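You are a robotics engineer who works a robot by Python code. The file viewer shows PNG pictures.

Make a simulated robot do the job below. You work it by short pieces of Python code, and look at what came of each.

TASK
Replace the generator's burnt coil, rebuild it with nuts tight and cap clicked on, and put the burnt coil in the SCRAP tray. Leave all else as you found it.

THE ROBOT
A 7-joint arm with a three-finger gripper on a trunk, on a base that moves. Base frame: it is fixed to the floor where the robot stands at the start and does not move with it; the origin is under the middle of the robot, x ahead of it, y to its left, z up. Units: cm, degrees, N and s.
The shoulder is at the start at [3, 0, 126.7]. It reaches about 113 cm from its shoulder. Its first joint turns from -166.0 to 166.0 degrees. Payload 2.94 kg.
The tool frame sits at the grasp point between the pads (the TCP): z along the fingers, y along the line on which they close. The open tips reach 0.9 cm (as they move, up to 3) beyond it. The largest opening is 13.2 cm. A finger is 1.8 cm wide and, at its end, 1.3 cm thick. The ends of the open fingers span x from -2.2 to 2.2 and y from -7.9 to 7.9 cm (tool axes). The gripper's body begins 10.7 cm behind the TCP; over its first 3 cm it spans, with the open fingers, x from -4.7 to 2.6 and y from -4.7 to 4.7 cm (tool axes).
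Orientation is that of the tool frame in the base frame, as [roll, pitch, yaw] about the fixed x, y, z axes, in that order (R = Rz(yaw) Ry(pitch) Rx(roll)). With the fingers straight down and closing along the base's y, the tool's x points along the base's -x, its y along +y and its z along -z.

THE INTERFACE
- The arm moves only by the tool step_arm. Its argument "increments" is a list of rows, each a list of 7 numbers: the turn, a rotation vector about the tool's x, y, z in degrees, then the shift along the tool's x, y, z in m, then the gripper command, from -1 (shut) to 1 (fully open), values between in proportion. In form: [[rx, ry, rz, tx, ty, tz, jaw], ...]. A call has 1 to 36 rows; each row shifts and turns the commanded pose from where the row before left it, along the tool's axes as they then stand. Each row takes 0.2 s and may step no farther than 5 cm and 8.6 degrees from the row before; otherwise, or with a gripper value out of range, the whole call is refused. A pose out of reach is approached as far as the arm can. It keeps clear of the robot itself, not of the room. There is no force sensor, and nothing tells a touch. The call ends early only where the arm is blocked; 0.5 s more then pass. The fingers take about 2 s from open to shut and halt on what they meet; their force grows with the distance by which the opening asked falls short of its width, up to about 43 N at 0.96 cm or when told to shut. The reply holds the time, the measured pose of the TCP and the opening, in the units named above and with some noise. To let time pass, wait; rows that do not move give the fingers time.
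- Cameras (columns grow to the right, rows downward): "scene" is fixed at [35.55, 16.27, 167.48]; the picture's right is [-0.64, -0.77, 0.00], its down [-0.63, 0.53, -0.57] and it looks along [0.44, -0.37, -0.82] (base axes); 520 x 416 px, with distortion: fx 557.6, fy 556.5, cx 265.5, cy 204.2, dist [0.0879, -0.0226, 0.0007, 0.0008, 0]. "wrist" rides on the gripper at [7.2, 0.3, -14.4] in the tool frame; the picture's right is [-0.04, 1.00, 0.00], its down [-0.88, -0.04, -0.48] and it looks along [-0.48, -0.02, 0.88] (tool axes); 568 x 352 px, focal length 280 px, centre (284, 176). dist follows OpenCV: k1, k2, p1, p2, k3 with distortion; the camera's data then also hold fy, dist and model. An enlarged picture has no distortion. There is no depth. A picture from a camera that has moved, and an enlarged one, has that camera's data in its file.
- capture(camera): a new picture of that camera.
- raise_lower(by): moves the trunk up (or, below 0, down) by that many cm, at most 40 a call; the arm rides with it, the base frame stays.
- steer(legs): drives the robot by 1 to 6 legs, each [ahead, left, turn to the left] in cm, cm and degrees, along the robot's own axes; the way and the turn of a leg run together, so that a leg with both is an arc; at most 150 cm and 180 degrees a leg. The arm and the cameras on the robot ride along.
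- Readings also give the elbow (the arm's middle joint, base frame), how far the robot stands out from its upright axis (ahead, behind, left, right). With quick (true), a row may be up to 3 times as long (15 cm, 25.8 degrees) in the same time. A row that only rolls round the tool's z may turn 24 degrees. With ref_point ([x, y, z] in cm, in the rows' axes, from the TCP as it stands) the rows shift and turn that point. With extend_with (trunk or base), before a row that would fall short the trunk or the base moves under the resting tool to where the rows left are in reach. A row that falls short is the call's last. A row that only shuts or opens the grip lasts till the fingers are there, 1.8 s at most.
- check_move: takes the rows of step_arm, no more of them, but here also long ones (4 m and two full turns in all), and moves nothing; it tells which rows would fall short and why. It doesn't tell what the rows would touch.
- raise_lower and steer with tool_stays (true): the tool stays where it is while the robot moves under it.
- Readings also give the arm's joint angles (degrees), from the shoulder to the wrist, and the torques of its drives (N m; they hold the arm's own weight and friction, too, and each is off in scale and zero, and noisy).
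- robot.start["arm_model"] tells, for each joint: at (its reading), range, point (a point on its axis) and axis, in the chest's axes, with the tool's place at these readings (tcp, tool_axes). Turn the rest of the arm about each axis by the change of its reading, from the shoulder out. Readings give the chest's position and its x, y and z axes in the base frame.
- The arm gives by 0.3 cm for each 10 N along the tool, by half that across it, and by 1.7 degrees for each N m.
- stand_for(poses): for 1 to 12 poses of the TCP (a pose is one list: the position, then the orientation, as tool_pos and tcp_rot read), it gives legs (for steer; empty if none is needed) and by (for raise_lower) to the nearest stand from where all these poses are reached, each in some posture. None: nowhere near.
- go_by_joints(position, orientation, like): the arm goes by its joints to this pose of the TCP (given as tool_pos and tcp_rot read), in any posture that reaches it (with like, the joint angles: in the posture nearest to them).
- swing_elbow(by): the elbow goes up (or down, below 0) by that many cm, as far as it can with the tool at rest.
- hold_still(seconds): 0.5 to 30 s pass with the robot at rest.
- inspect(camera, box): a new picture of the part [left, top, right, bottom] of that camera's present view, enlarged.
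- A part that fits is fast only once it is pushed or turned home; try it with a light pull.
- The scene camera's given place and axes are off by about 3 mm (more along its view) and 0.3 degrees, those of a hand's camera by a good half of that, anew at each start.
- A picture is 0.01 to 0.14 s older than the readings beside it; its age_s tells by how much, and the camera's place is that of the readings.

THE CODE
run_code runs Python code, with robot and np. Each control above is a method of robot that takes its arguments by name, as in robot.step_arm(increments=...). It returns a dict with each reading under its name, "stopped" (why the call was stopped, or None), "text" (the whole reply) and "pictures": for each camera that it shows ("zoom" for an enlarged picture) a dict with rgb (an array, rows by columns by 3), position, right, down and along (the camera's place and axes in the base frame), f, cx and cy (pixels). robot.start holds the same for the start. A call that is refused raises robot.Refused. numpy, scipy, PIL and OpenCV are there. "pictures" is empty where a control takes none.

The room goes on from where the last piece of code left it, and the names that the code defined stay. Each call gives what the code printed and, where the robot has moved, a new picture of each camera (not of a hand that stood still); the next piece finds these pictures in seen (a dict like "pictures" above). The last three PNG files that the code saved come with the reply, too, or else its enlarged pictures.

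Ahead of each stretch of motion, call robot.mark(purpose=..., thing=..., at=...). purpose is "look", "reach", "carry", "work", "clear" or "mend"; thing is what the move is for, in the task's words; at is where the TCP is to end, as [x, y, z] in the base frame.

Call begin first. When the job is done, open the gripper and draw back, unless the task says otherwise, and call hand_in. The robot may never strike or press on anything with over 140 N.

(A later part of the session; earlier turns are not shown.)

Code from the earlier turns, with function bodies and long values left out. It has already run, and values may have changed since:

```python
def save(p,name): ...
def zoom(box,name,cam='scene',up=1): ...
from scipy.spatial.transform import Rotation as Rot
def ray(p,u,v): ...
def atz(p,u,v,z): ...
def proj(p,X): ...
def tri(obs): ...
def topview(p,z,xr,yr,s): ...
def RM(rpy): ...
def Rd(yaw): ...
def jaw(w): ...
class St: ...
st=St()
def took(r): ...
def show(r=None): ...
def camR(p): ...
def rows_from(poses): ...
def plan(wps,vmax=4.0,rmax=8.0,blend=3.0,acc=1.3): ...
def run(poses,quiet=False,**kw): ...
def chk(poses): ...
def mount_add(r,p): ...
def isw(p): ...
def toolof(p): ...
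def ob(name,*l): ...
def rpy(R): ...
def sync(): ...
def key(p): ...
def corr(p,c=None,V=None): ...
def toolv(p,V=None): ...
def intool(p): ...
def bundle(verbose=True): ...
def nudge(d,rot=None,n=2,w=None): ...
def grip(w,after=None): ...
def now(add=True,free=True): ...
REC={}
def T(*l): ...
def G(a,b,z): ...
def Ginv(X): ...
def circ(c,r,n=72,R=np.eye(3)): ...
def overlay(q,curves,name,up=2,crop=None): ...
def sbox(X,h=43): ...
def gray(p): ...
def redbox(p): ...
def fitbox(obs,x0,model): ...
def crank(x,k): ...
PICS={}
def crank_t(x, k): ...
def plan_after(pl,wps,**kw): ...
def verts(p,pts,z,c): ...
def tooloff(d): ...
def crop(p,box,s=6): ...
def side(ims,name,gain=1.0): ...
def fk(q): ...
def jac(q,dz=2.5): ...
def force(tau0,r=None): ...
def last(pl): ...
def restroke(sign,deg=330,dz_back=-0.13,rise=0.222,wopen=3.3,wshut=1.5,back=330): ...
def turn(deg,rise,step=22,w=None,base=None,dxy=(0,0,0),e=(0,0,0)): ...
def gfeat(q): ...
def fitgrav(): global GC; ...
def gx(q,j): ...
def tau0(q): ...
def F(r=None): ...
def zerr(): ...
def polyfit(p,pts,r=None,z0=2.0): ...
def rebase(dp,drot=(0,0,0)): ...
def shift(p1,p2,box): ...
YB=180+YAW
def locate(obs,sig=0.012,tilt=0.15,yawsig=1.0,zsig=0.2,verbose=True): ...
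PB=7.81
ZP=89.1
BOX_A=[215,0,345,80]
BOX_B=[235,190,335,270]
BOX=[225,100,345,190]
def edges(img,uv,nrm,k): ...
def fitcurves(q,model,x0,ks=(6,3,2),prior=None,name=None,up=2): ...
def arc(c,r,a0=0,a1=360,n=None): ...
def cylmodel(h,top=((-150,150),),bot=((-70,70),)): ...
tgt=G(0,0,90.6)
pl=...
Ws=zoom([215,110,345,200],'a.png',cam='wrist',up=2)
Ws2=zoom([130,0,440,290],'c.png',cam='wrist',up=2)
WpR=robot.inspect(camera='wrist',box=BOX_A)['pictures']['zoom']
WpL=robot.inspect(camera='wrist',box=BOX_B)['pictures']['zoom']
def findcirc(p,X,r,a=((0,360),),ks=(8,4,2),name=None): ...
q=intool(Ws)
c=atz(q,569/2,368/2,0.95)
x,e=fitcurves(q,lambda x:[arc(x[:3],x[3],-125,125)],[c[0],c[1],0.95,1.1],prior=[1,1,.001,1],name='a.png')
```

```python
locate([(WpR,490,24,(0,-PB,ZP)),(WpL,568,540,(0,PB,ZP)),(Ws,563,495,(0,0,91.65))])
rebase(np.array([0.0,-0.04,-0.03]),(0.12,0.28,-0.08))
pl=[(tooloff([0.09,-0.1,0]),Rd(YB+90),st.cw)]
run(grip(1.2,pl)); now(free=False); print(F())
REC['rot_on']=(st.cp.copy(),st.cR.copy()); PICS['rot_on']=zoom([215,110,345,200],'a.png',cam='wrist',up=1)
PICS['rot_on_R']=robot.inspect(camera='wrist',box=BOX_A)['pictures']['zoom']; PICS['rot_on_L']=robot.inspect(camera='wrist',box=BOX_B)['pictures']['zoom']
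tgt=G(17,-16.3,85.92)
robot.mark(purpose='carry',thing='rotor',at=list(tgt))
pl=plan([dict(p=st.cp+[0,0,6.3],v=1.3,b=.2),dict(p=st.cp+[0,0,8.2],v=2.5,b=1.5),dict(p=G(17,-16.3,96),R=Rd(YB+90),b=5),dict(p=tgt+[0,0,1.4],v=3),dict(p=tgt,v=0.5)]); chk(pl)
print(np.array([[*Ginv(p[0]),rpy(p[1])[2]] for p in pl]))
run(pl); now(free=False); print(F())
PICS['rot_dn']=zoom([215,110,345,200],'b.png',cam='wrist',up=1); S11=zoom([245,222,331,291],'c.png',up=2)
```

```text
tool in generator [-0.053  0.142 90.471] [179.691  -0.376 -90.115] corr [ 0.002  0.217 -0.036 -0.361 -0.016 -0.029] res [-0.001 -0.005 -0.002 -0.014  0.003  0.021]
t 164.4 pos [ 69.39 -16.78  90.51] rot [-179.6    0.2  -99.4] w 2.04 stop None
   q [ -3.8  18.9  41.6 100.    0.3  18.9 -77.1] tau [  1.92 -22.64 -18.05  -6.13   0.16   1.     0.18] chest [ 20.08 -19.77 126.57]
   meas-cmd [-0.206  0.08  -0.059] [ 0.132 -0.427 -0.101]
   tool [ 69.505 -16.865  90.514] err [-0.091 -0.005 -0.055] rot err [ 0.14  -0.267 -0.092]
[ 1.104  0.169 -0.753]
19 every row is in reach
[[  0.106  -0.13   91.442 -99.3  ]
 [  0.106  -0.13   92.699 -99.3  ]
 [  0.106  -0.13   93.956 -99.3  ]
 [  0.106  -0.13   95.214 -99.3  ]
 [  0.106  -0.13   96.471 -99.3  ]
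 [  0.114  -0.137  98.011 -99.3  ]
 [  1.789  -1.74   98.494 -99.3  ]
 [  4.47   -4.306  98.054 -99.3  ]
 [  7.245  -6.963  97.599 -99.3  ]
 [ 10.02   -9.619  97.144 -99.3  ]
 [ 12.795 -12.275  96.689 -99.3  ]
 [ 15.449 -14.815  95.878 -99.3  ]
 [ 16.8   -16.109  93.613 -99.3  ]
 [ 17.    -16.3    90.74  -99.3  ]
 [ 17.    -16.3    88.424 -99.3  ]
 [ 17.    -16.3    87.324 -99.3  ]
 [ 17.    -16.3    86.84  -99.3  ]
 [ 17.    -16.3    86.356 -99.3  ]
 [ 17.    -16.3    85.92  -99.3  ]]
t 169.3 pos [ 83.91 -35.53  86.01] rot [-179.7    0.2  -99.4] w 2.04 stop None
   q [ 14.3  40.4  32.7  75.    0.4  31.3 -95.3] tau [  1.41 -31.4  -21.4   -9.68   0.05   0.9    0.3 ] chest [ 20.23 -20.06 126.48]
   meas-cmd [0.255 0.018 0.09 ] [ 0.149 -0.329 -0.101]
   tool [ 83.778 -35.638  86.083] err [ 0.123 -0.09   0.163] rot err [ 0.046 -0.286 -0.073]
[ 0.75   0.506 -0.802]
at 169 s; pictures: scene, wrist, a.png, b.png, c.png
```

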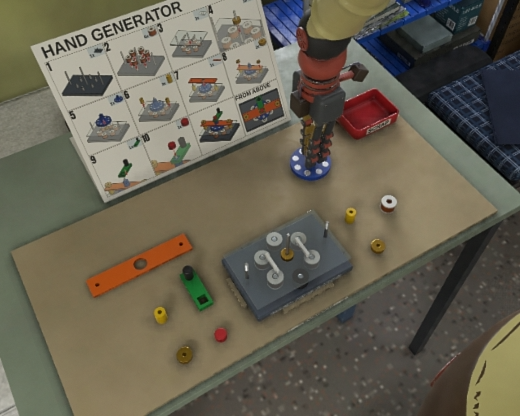

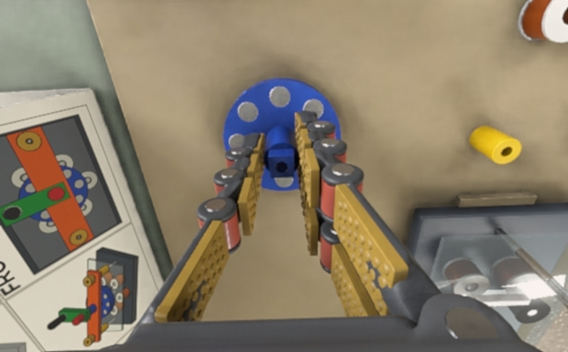

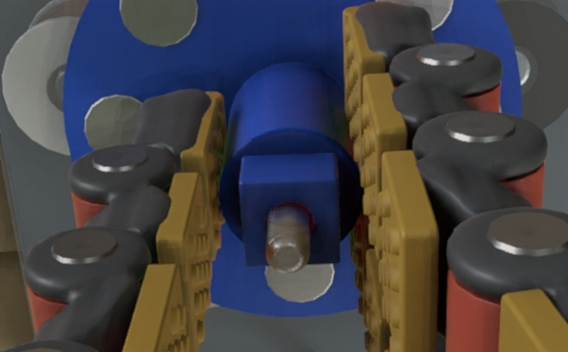

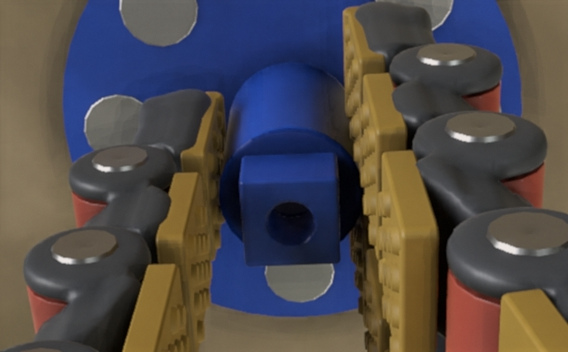

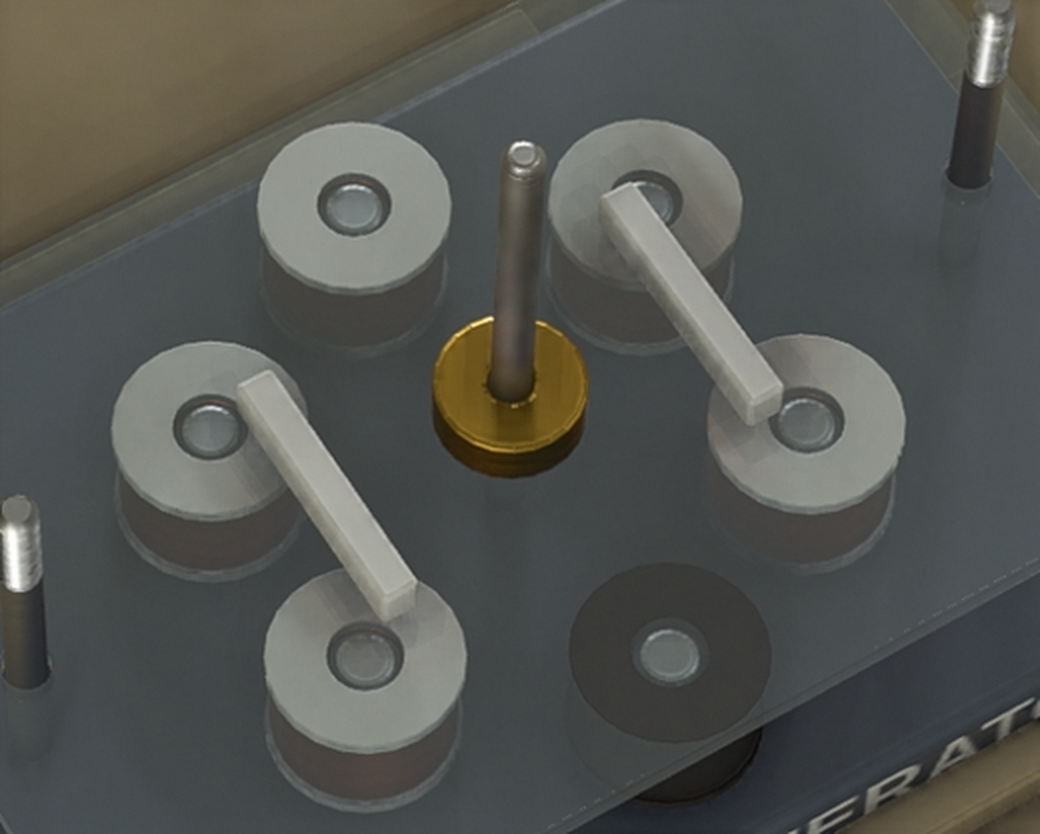

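```python
q=corr(S11)
for z in (85.4,):
    print('ribL',[Ginv(atz(q,u/2,v/2,z)) for u,v in [(237,387),(272,369),(383,600),(417,581)]]); print('ribR',[Ginv(atz(q,u/2,v/2,z)) for u,v in [(601,198),(634,182),(750,405),(783,387)]])
print('rib foot',Ginv(atz(q,386/2,622/2,84.82)),Ginv(atz(q,748/2,427/2,84.82)))
print('washer',Ginv(atz(q,511/2,384/2,85.62)),np.linalg.norm(atz(q,432/2,384/2,85.62)-atz(q,589/2,384/2,85.62)),'shaft',Ginv(atz(q,524/2,153/2,91.65)))
PEG={}
for n,u,v in [('F',670,655),('FL',365,660),('BL',210,428),('B',353,206),('FR',806,424)]: PEG[n]=Ginv(atz(q,u/2,v/2,84.29)); print(n,PEG[n])
robot.mark(purpose='clear',thing='rotor',at=list(st.cp+[0,0,4]))
run(grip(3.6,nudge([0,0,0.1],n=1)),quiet=True); now(); print(F())
REC['rot_off']=(st.cp.copy(),st.cR.copy())
PICS['rot_rel']=zoom([215,110,345,200],'b.png',cam='wrist',up=1)
tgt=G(0,0,88.1)
robot.mark(purpose='reach',thing='washer',at=list(tgt))
pl=plan([dict(p=st.cp+[0,0,4.5],b=1),dict(p=G(14.5,-14,96.5),b=5,w=3.6),dict(p=G(0,0,97.3),R=Rd(YB+90),b=2.5),dict(p=G(0,0,91),v=3),dict(p=G(0,0,89.2),v=1.2)])
print(np.array([[*Ginv(p[0]),rpy(p[1])[2]] for p in pl]))
run(pl); now()
Ws=zoom([205,70,365,220],'a.png',cam='wrist',up=2); Sx=zoom([245,222,331,291],'c.png',up=2)
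```

```text
ribL [array([ 1.968,  3.281, 85.4  ]), array([ 1.967,  2.712, 85.4  ]), array([-1.942,  3.272, 85.4  ]), array([-1.929,  2.719, 85.4  ])]
ribR [array([ 1.98, -2.75, 85.4 ]), array([ 1.965, -3.298, 85.4  ]), array([-1.942, -2.721, 85.4  ]), array([-1.936, -3.275, 85.4  ])]
rib foot [-1.992  3.246 84.82 ] [-1.963 -2.714 84.82 ]
washer [-0.055  0.038 85.62 ] 2.188904143113218 shaft [-0.033  0.026 91.65 ]
F [-4.197 -0.009 84.29 ]
FL [-2.11   3.648 84.29 ]
BL [ 2.145  3.625 84.29 ]
B [ 4.251 -0.009 84.29 ]
FR [-2.104 -3.635 84.29 ]
   tool [ 83.632 -35.427  85.93 ] err [-0.023  0.121  0.11 ] rot err [ 0.21  -0.152 -0.055]
[ 0.216 -0.163  0.444]
[[ 17.    -16.3    86.688 -99.3  ]
 [ 17.    -16.3    88.722 -99.3  ]
 [ 16.417 -15.763  91.762 -99.3  ]
 [ 14.925 -14.381  94.943 -99.3  ]
 [ 12.505 -12.073  96.574 -99.3  ]
 [  9.782  -9.445  96.76  -99.3  ]
 [  7.058  -6.815  96.911 -99.3  ]
 [  4.334  -4.184  97.061 -99.3  ]
 [  1.636  -1.579  97.204 -99.3  ]
 [  0.05   -0.048  95.559 -99.3  ]
 [  0.      0.     92.823 -99.3  ]
 [  0.      0.     91.051 -99.3  ]
 [  0.      0.     89.913 -99.3  ]
 [  0.      0.     89.2   -99.3  ]]
t 174.3 pos [ 69.54 -16.69  89.39] rot [-179.7    0.2  -99.4] w 3.54 stop None
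   q [ -3.9  19.7  42.9  98.8   0.3  18.2 -77. ] tau [  1.3  -22.59 -18.55  -6.29   0.13   0.84   0.17] chest [ 20.07 -19.8  126.53]
   meas-cmd [0.028 0.025 0.19 ] [ 0.149 -0.329 -0.101]
   tool [ 69.417 -16.795  89.279] err [-0.095 -0.08   0.079] rot err [ 0.105 -0.247 -0.145]
at 174 s; pictures: scene, wrist, b.png, a.png, c.png
```

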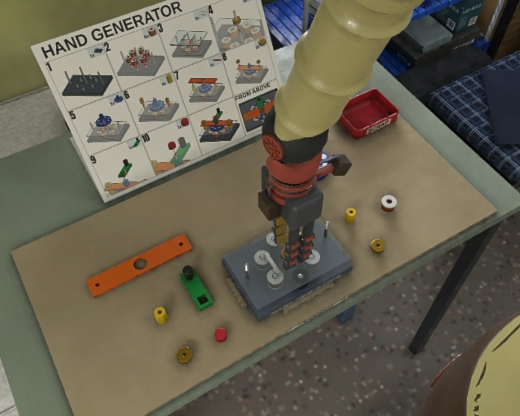

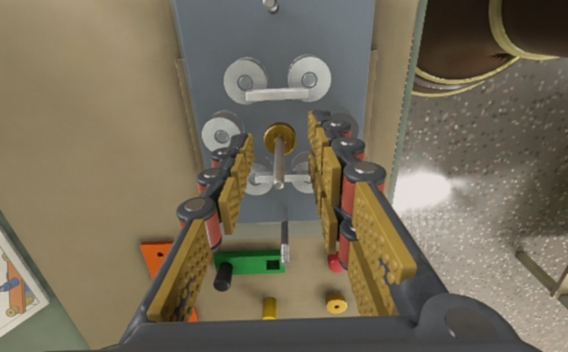

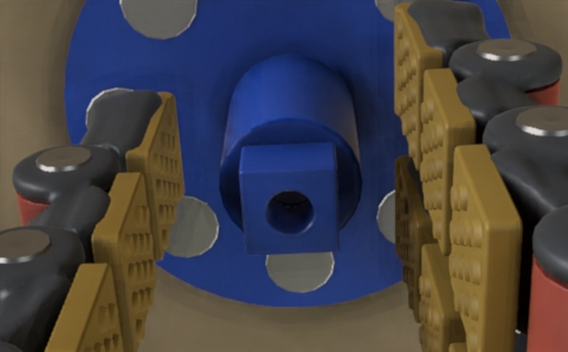

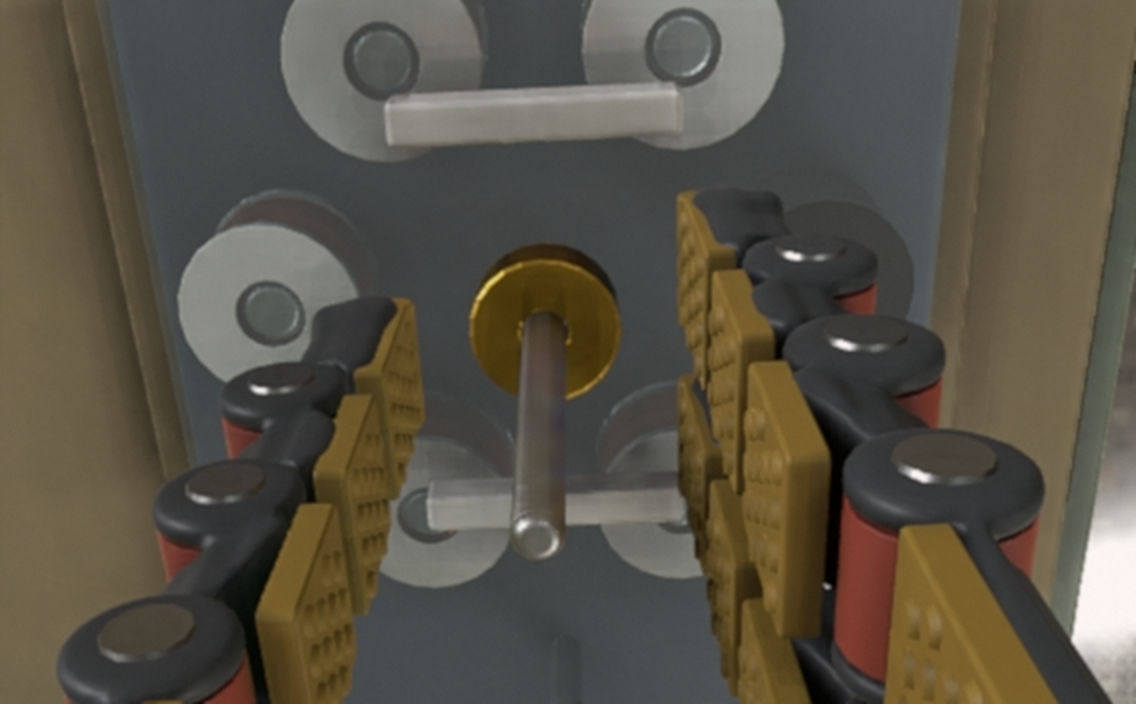

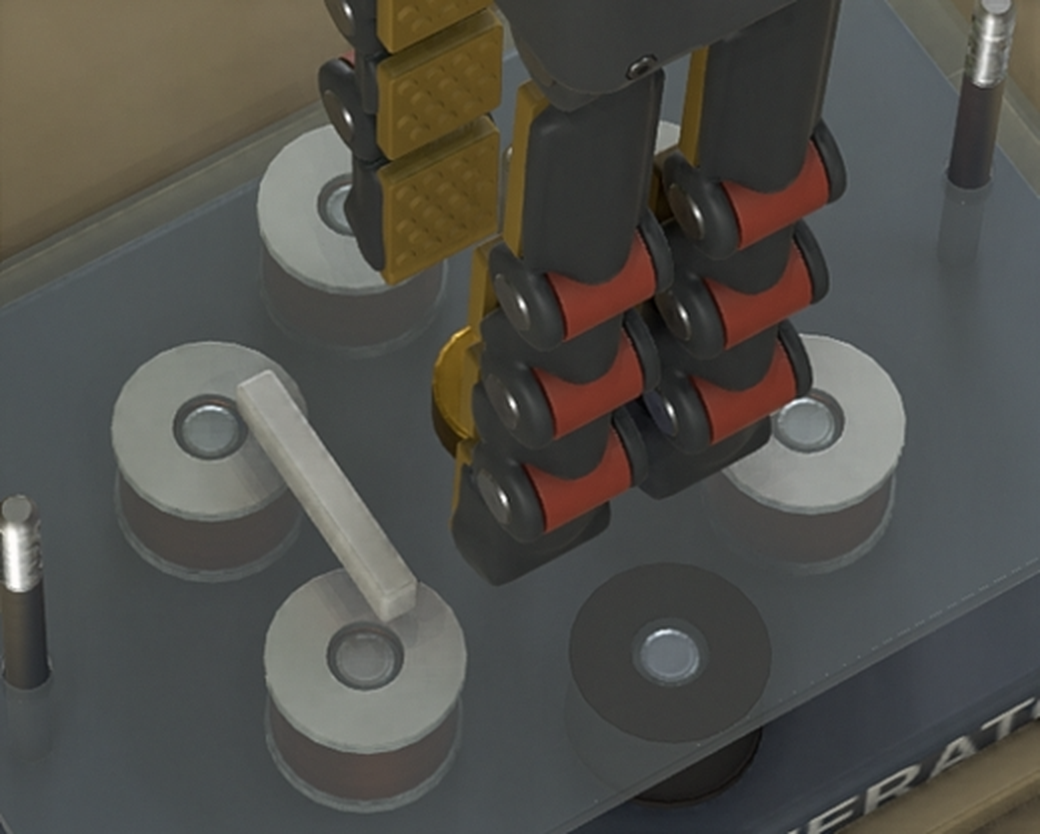

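```python
RP=4.21; ZG=84.29
def peg(k): a=np.radians({'B':0,'BL':60,'FL':120,'F':180,'FR':240,'BR':300}[k]); return (RP*np.cos(a),RP*np.sin(a),ZG)
p,R=locate([(Ws,381,60,peg('BR')),(Ws,683,45,peg('FR')),(Ws,270,312,peg('B')),(Ws,538,540,(0,0,91.65))])
q=intool(Ws); c=atz(q,545/2,329/2,p[2]-85.62); print(c)
x,e=fitcurves(q,lambda x:[arc(x[:3],1.1,-150,150)],c,ks=(3,2),name='a.png'); print(x,e)
print('ribs in tool',[atz(q,u/2,v/2,p[2]-85.4) for u,v in [(387,103),(388,146),(682,92),(682,131),(428,502),(429,530)]])
```

```text
tool in generator [-0.072  0.121 89.28 ] [-179.845   -0.229  -90.129] corr [ 0.009  0.215  0.001 -0.373  0.073  0.016] res [ 0.005 -0.014 -0.023  0.001  0.017 -0.011  0.002  0.024]
[ 0.137 -0.04   3.66 ]
[-0.061 -0.064  4.14 ] 0.24827078037826705
ribs in tool [array([ 3.369, -2.006,  3.88 ]), array([ 2.797, -2.053,  3.88 ]), array([3.342, 1.949, 3.88 ]), array([2.826, 1.95 , 3.88 ]), array([-2.746, -2.014,  3.88 ]), array([-3.251, -2.044,  3.88 ])]
at 174 s; pictures: a.png
```

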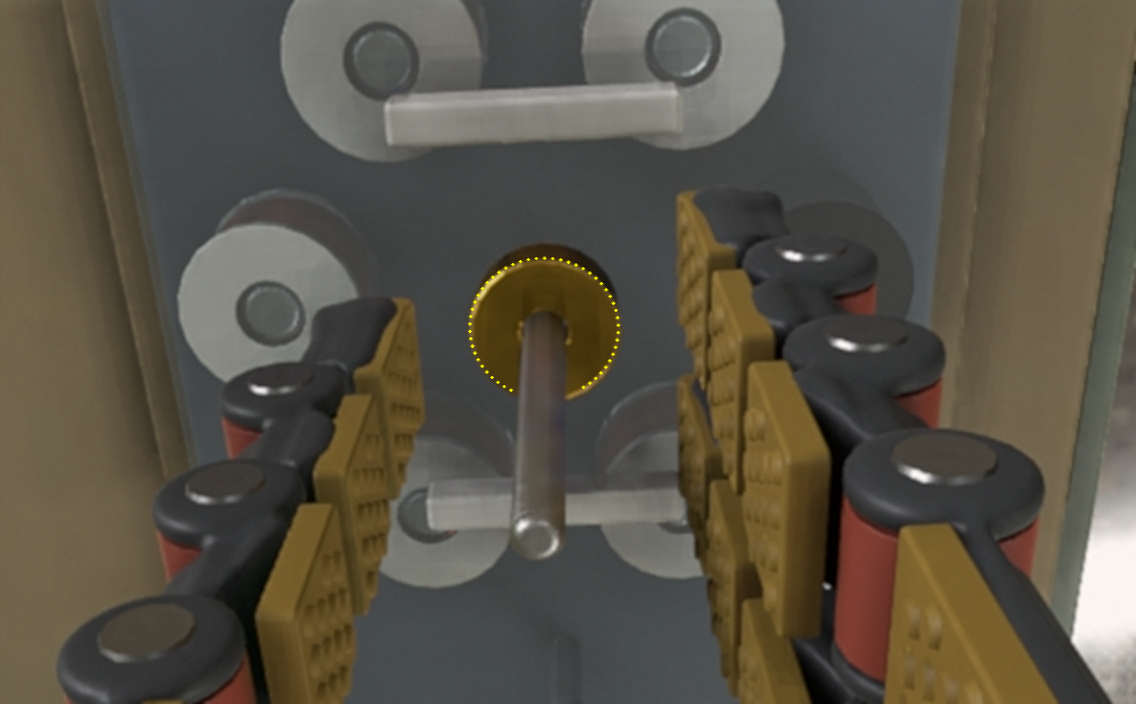

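```python
pl=plan([dict(p=tooloff([0.1,-0.1,0.6]),v=0.7,b=.3),dict(p=tooloff([0.1,-0.1,1.3]),v=0.6)])
run(grip(1.2,pl)); now(free=False); print(F())
REC['wa_on']=(st.cp.copy(),st.cR.copy()); PICS['wa_on']=zoom([205,70,365,220],'a.png',cam='wrist',up=2)
tgt=G(9.2,-14.8,84.0)
robot.mark(purpose='carry',thing='washer',at=list(tgt))
pl=plan([dict(p=st.cp+[0,0,7.1],v=1.4,b=.2),dict(p=st.cp+[0,0,9],v=2.5,b=1.5),dict(p=G(9.2,-14.8,95),R=Rd(YB+90),b=5),dict(p=tgt+[0,0,1.4],v=3),dict(p=tgt,v=0.5)])
print(np.array([[*Ginv(p[0]),rpy(p[1])[2]] for p in pl]))
```

```text
t 176.3 pos [ 69.51 -16.82  87.99] rot [-179.9   -0.1  -99.3] w 2.07 stop None
   q [ -3.8  21.5  43.4  97.7   0.1  17.1 -76.9] tau [  1.53 -23.01 -17.91  -6.98   0.05   0.77   0.29] chest [ 20.08 -19.8  126.52]
   meas-cmd [-0.085  0.01   0.09 ] [-0.115 -0.083  0.   ]
   tool [ 69.533 -16.973  87.835] err [-0.062 -0.144 -0.065] rot err [-0.053 -0.065 -0.078]
[ 0.079  1.148 -0.092]
[[  0.1    -0.1    88.781 -99.3  ]
 [  0.1    -0.1    90.128 -99.3  ]
 [  0.1    -0.1    91.474 -99.3  ]
 [  0.1    -0.1    92.821 -99.3  ]
 [  0.1    -0.1    94.167 -99.3  ]
 [  0.1    -0.1    95.601 -99.3  ]
 [  0.885  -1.368  96.736 -99.3  ]
 [  2.736  -4.358  96.35  -99.3  ]
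 [  4.749  -7.61   95.929 -99.3  ]
 [  6.762 -10.861  95.508 -99.3  ]
 [  8.458 -13.602  94.154 -99.3  ]
 [  9.136 -14.697  91.619 -99.3  ]
 [  9.2   -14.8    88.741 -99.3  ]
 [  9.2   -14.8    86.467 -99.3  ]
 [  9.2   -14.8    85.396 -99.3  ]
 [  9.2   -14.8    84.915 -99.3  ]
 [  9.2   -14.8    84.434 -99.3  ]
 [  9.2   -14.8    84.    -99.3  ]]
at 176 s; pictures: scene, wrist, a.png
```

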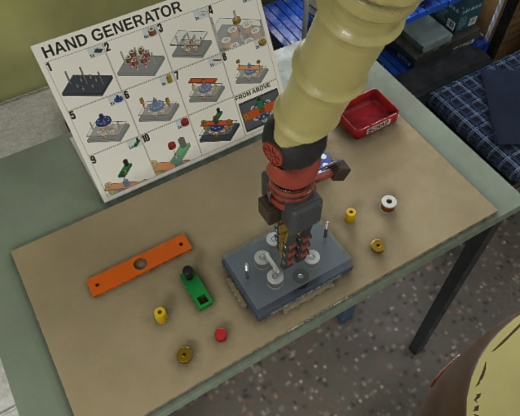

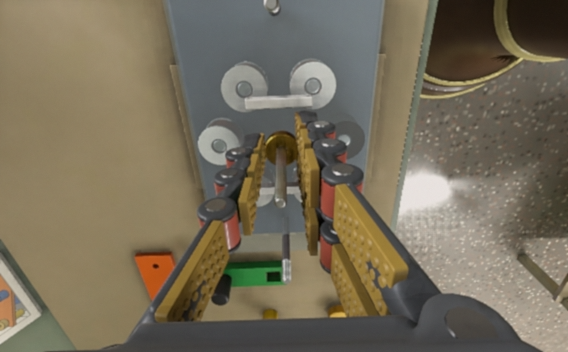

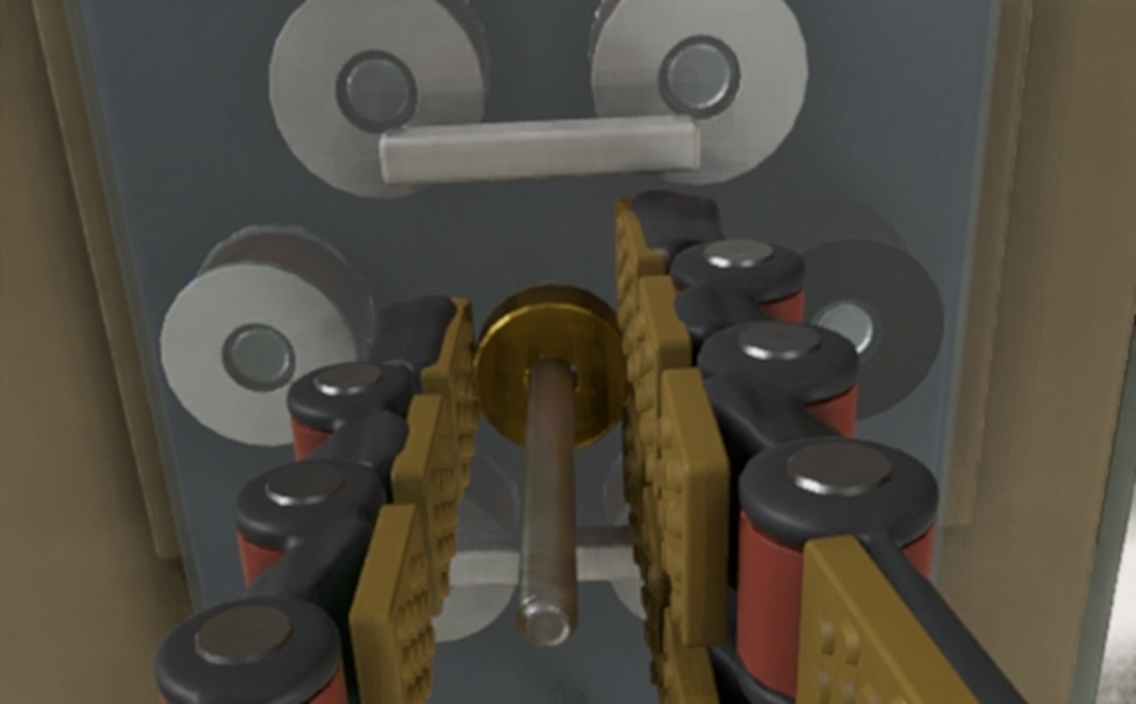

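```python
tgt=G(8.3,-14.5,84.0)
robot.mark(purpose='carry',thing='washer',at=list(tgt))
pl=plan([dict(p=st.cp+[0,0,7.1],v=1.4,b=.2),dict(p=st.cp+[0,0,9],v=2.5,b=1.5),dict(p=G(8.3,-14.5,95),R=Rd(YB+90),b=5),dict(p=tgt+[0,0,1.4],v=3),dict(p=tgt,v=0.5)])
run(pl); now(free=False); print(F())
PICS['wa_dn']=zoom(BOX,'a.png',cam='wrist',up=1); S12=zoom([245,222,331,291],'c.png',up=2)
REC['wa_off']=(st.cp.copy(),st.cR.copy())
robot.mark(purpose='clear',thing='washer',at=list(st.cp+[0,0,4]))
run(grip(3.3),quiet=True); now(); print(F())
PICS['wa_rel']=zoom(BOX,'b.png',cam='wrist',up=1)
```

```text
t 180.9 pos [ 75.43 -32.24  83.91] rot [-179.9   -0.1  -99.3] w 2.07 stop None
   q [ 13.3  32.8  40.2  85.4   0.3  21.2 -94.2] tau [  1.72 -28.25 -19.22  -7.25   0.11   0.87   0.2 ] chest [ 20.11 -20.05 126.7 ]
   meas-cmd [ 0.07   0.126 -0.09 ] [-0.115 -0.083  0.   ]
   tool [ 75.48  -32.616  83.839] err [ 0.12  -0.25  -0.161] rot err [ 0.055 -0.096 -0.074]
[ 0.723  0.313 -1.195]
   tool [ 75.596 -32.717  84.008] err [ 0.236 -0.351  0.008] rot err [-0.023 -0.051 -0.132]
[ 0.708  1.506 -0.928]
at 182 s; pictures: scene, wrist, a.png, c.png, b.png
```

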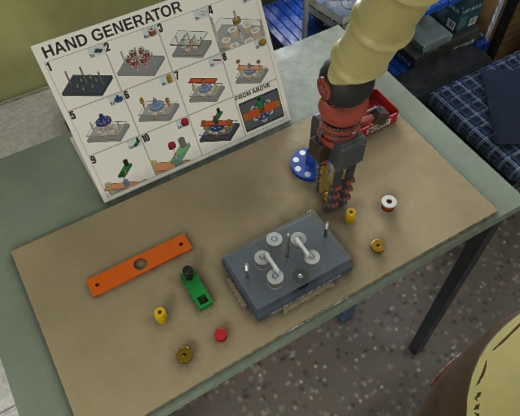

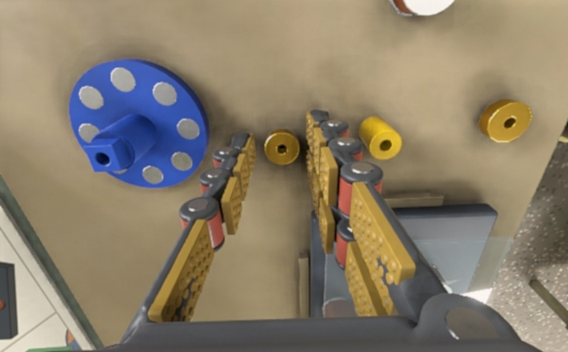

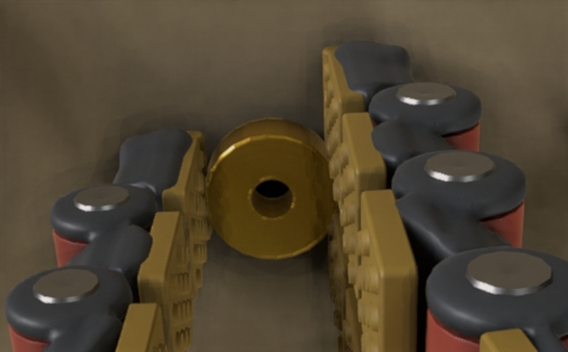

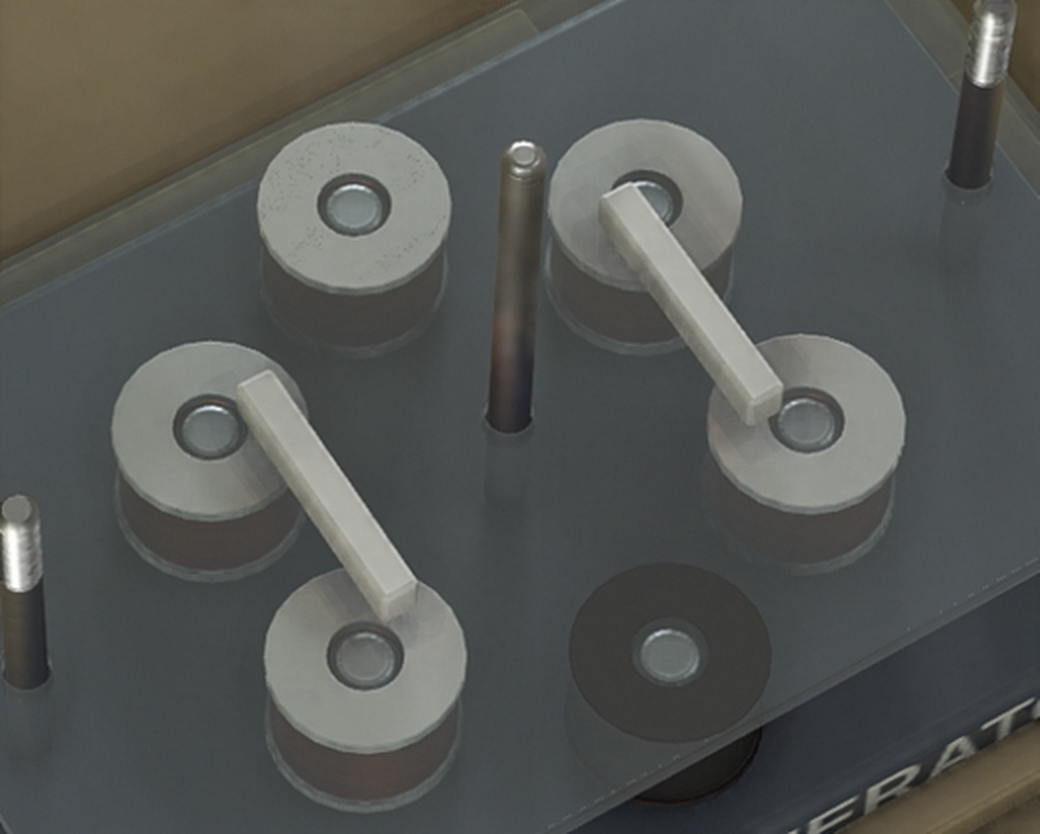

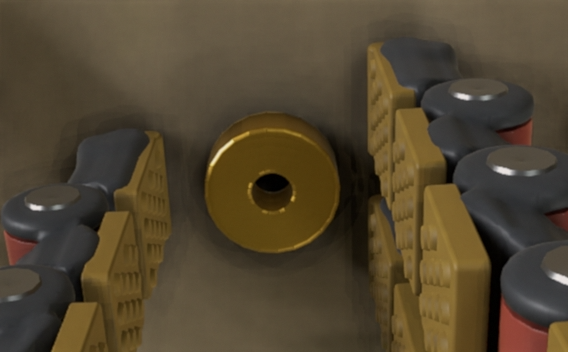

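```python
tgt=G(0,0,88.7)
robot.mark(purpose='reach',thing='clear plate',at=list(G(0,0,87.7)))
pl=plan([dict(p=st.cp+[0,0,4.5],b=1),dict(p=G(7,-12.5,96),b=4,R=Rd(YB+70),w=3.3),dict(p=G(0,0,97.3),R=Rd(YB+12),b=2.5,w=7.6),dict(p=G(0,0,92.5),R=Rd(YB),v=3),dict(p=tgt,v=1.4)],rmax=8.5)
print(np.array([[*Ginv(p[0]),rpy(p[1])[2],p[2]] for p in pl]))
run(pl); now()
Ws=zoom([190,70,375,185],'a.png',cam='wrist',up=2); Ws2=zoom([120,50,450,250],'b.png',cam='wrist',up=2); Sx=zoom([245,222,331,291],'c.png',up=2)
```

```text
[[   8.3    -14.5     84.933  -99.3      3.3  ]
 [   8.3    -14.5     87.139  -99.3      3.3  ]
 [   8.008  -14.05    90.186 -103.797    3.3  ]
 [   7.434  -13.158   93.269 -112.208    3.3  ]
 [   6.575  -11.707   95.316 -120.618    7.6  ]
 [   5.779  -10.313   96.091 -129.029    7.6  ]
 [   4.811   -8.591   96.407 -137.439    7.6  ]
 [   3.796   -6.778   96.595 -145.85     7.6  ]
 [   2.781   -4.965   96.784 -154.261    7.6  ]
 [   1.766   -3.153   96.972 -162.671    7.6  ]
 [   0.788   -1.407   97.077 -171.082    7.6  ]
 [   0.121   -0.216   96.173 -179.439    7.6  ]
 [   0.       0.      93.836  174.039    7.6  ]
 [   0.       0.      92.255  170.7      7.6  ]
 [   0.       0.      90.87   170.7      7.6  ]
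 [   0.       0.      89.484  170.7      7.6  ]
 [   0.       0.      88.7    170.7      7.6  ]]
t 186.9 pos [ 69.54 -16.6   88.84] rot [179.8   0.4 170.9] w 7.65 stop None
   q [-4.  20.1 43.6 98.1  0.5 17.6 12.6] tau [  1.69 -22.67 -18.2   -6.89   0.17   0.78   0.19] chest [ 20.01 -19.89 126.57]
   meas-cmd [0.028 0.115 0.14 ] [ 0.133 -0.427  0.201]
   tool [ 69.598 -16.662  88.834] err [0.086 0.053 0.134] rot err [ 0.026 -0.44   0.228]
at 187 s; pictures: scene, wrist, a.png, b.png, c.png
```

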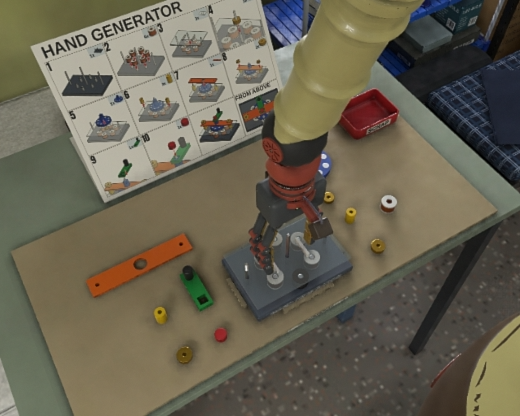

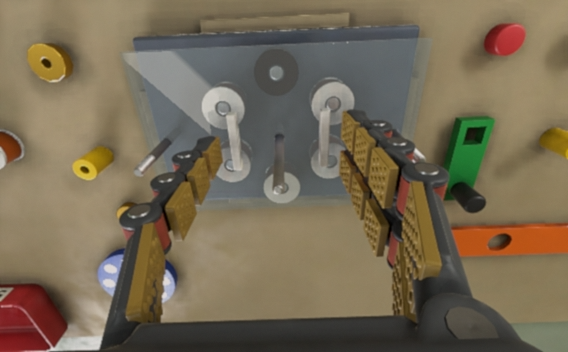

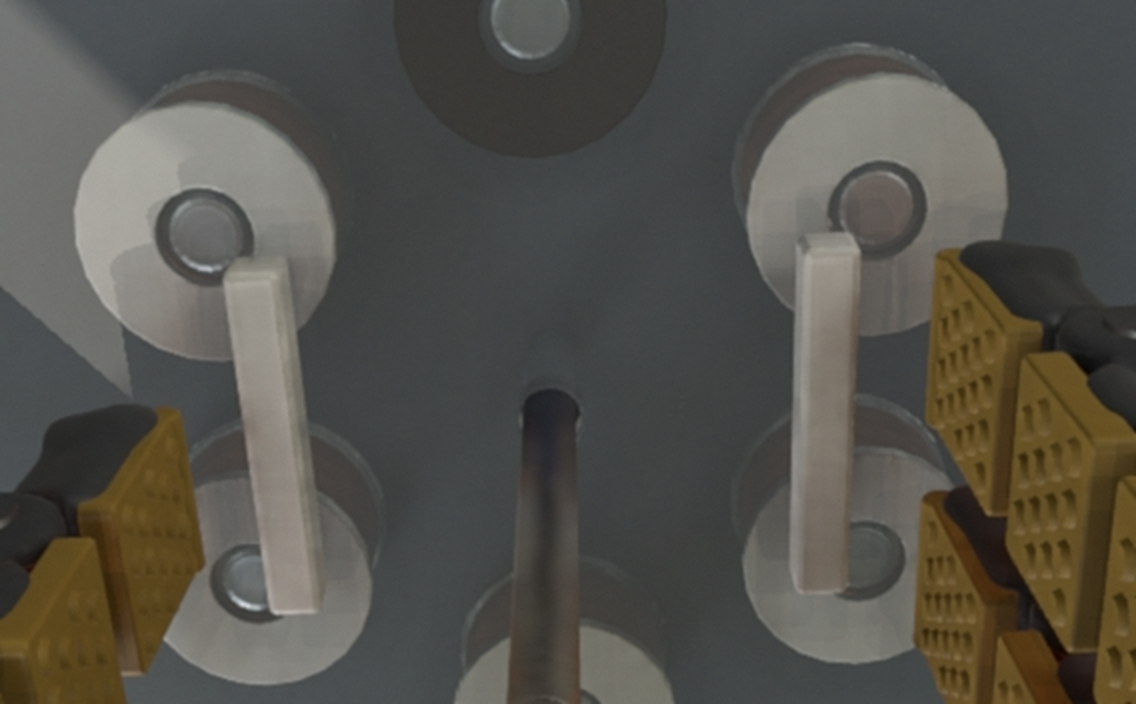

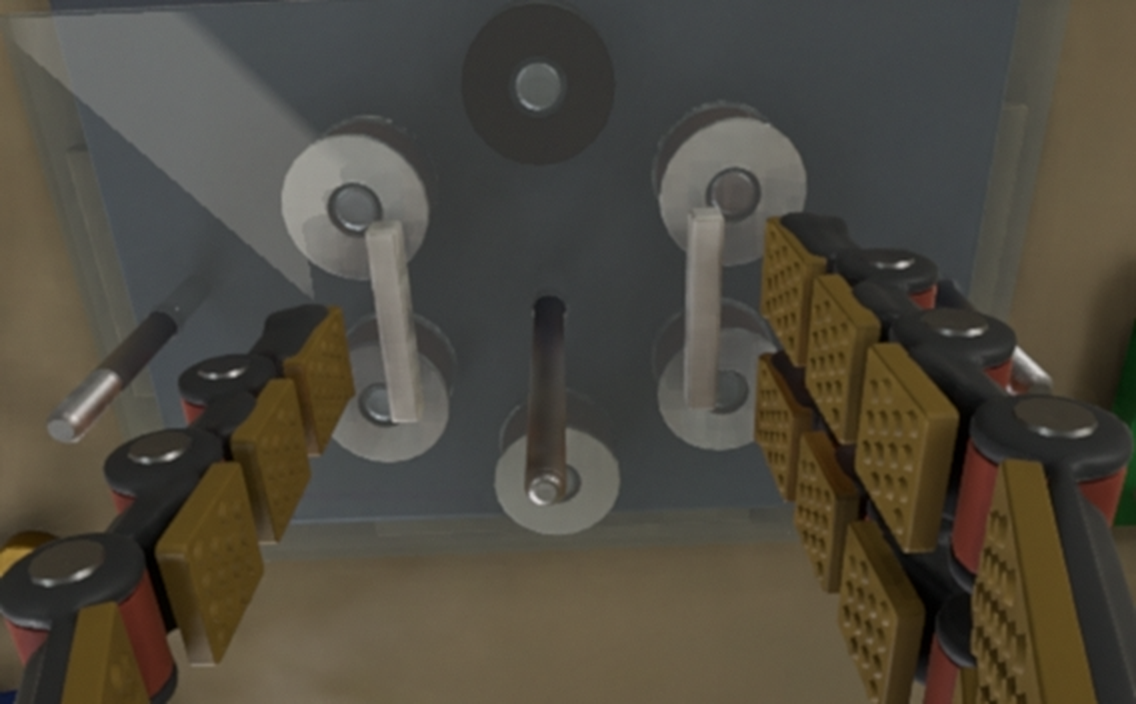

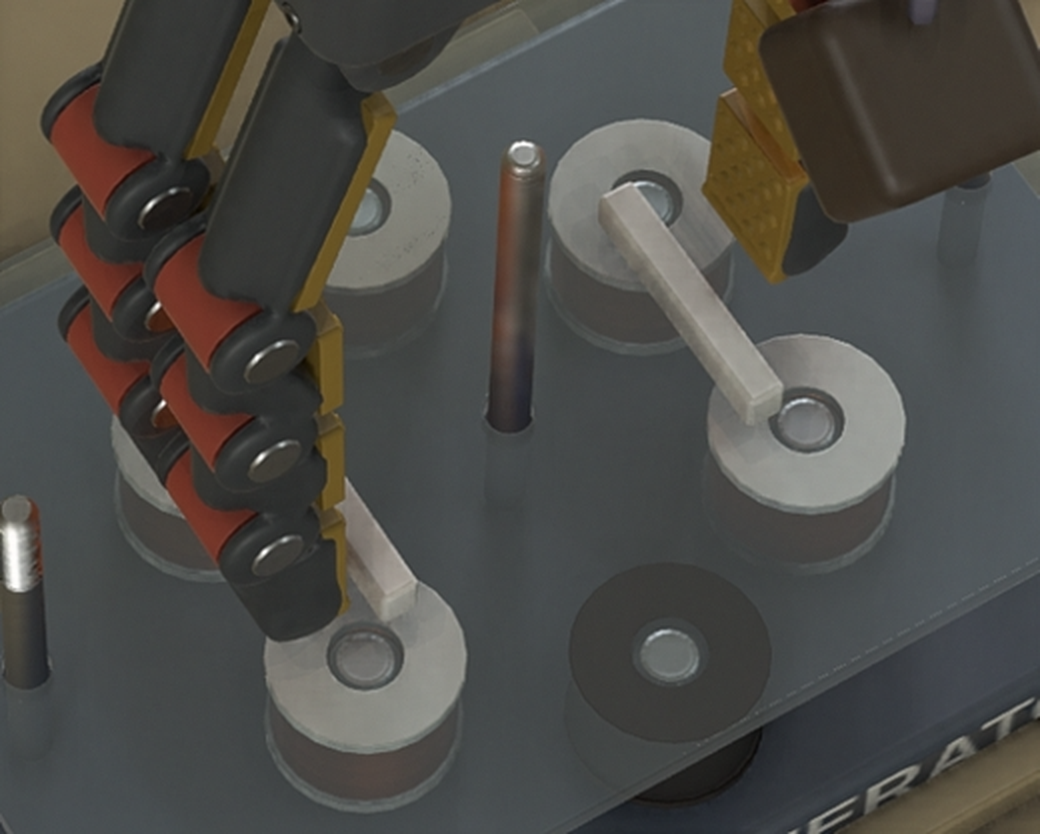

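```python
p,R=locate([(Ws,206,233,peg('FR')),(Ws,876,207,peg('FL')),(Ws,530,20,peg('F')),(Ws2,545,490,(0,0,91.65)),(Ws2,62,430,(0,-PB,ZP))])
q=intool(Ws)
def atx(q,u,v,x): o,d=ray(q,u/2,v/2); return o+d*(x-o[0])/d[0]
print('tips',atx(q,178,410,.9),atx(q,203,565,-.9),atx(q,936,253,2.23),atx(q,927,422,.44),atx(q,921,496,-.44),atx(q,915,641,-2.23))
zr=p[2]-85.4
rb=[atz(q,u/2,v/2,zr) for u,v in [(225,280),(270,613),(861,251),(848,592)]]; print('rib outer corners',rb)
print('yaw',np.degrees(np.arctan2(rb[0][1]-rb[1][1],rb[0][0]-rb[1][0])),np.degrees(np.arctan2(rb[2][1]-rb[3][1],rb[2][0]-rb[3][0])))
```

```text
tool in generator [ 0.137  0.087 88.767] [ 179.897   -0.021 -179.889] corr [ 0.061  0.021 -0.067  0.006  0.451 -0.117] res [-0.001  0.021 -0.014 -0.003 -0.008 -0.032  0.007  0.043  0.015 -0.025]
tips [ 0.9   -3.897  2.694] [-0.9   -3.906  2.721] [2.23  3.865 2.625] [0.44  3.88  2.647] [-0.44   3.883  2.741] [-2.23   3.92   2.779]
rib outer corners [array([ 2.054, -3.362,  3.367]), array([-1.848, -3.393,  3.367]), array([2.071, 3.242, 3.367]), array([-1.879,  3.242,  3.367])]
yaw 0.45168681892405144 -0.0013378782957079382
at 187 s; pictures: none, as the robot has not moved
```

```python
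Rn=st.cR@Rot.from_rotvec([0,0,0.15],degrees=True).as_matrix()
pl=plan([dict(p=tooloff([0.1,-0.07,0.5]),v=0.6,b=.3,R=Rn),dict(p=tooloff([0.1,-0.07,1.0]),v=0.5)])
run(grip(5.6,pl)); now(free=False); print(F())
REC['pl_on']=(st.cp.copy(),st.cR.copy()); BOX_P=[190,70,375,185]
PICS['pl_on']=zoom(BOX_P,'a.png',cam='wrist',up=2); PICS['pl_on2']=zoom([100,20,460,240],'b.png',cam='wrist',up=2); Sx=zoom([245,222,331,291],'c.png',up=2)
PICS['pl_onR']=robot.inspect(camera='wrist',box=[110,115,215,190])['pictures']['zoom']
```

```text
t 188.8 pos [ 69.46 -16.72  87.73] rot [179.9   0.3 170.8] w 6.58 stop None
   q [-3.8 21.2 44.1 97.4  0.4 16.7 12.5] tau [  2.39 -22.56 -17.23  -6.18  -0.03   0.81   0.18] chest [ 20.01 -19.85 126.57]
   meas-cmd [0.058 0.048 0.03 ] [ 0.05  -0.312  0.25 ]
   tool [ 69.457 -16.82   87.737] err [ 0.055 -0.052  0.037] rot err [ 0.056 -0.314  0.411]
[0.244 2.237 1.242]
at 189 s; pictures: scene, wrist, a.png, b.png, c.png
```

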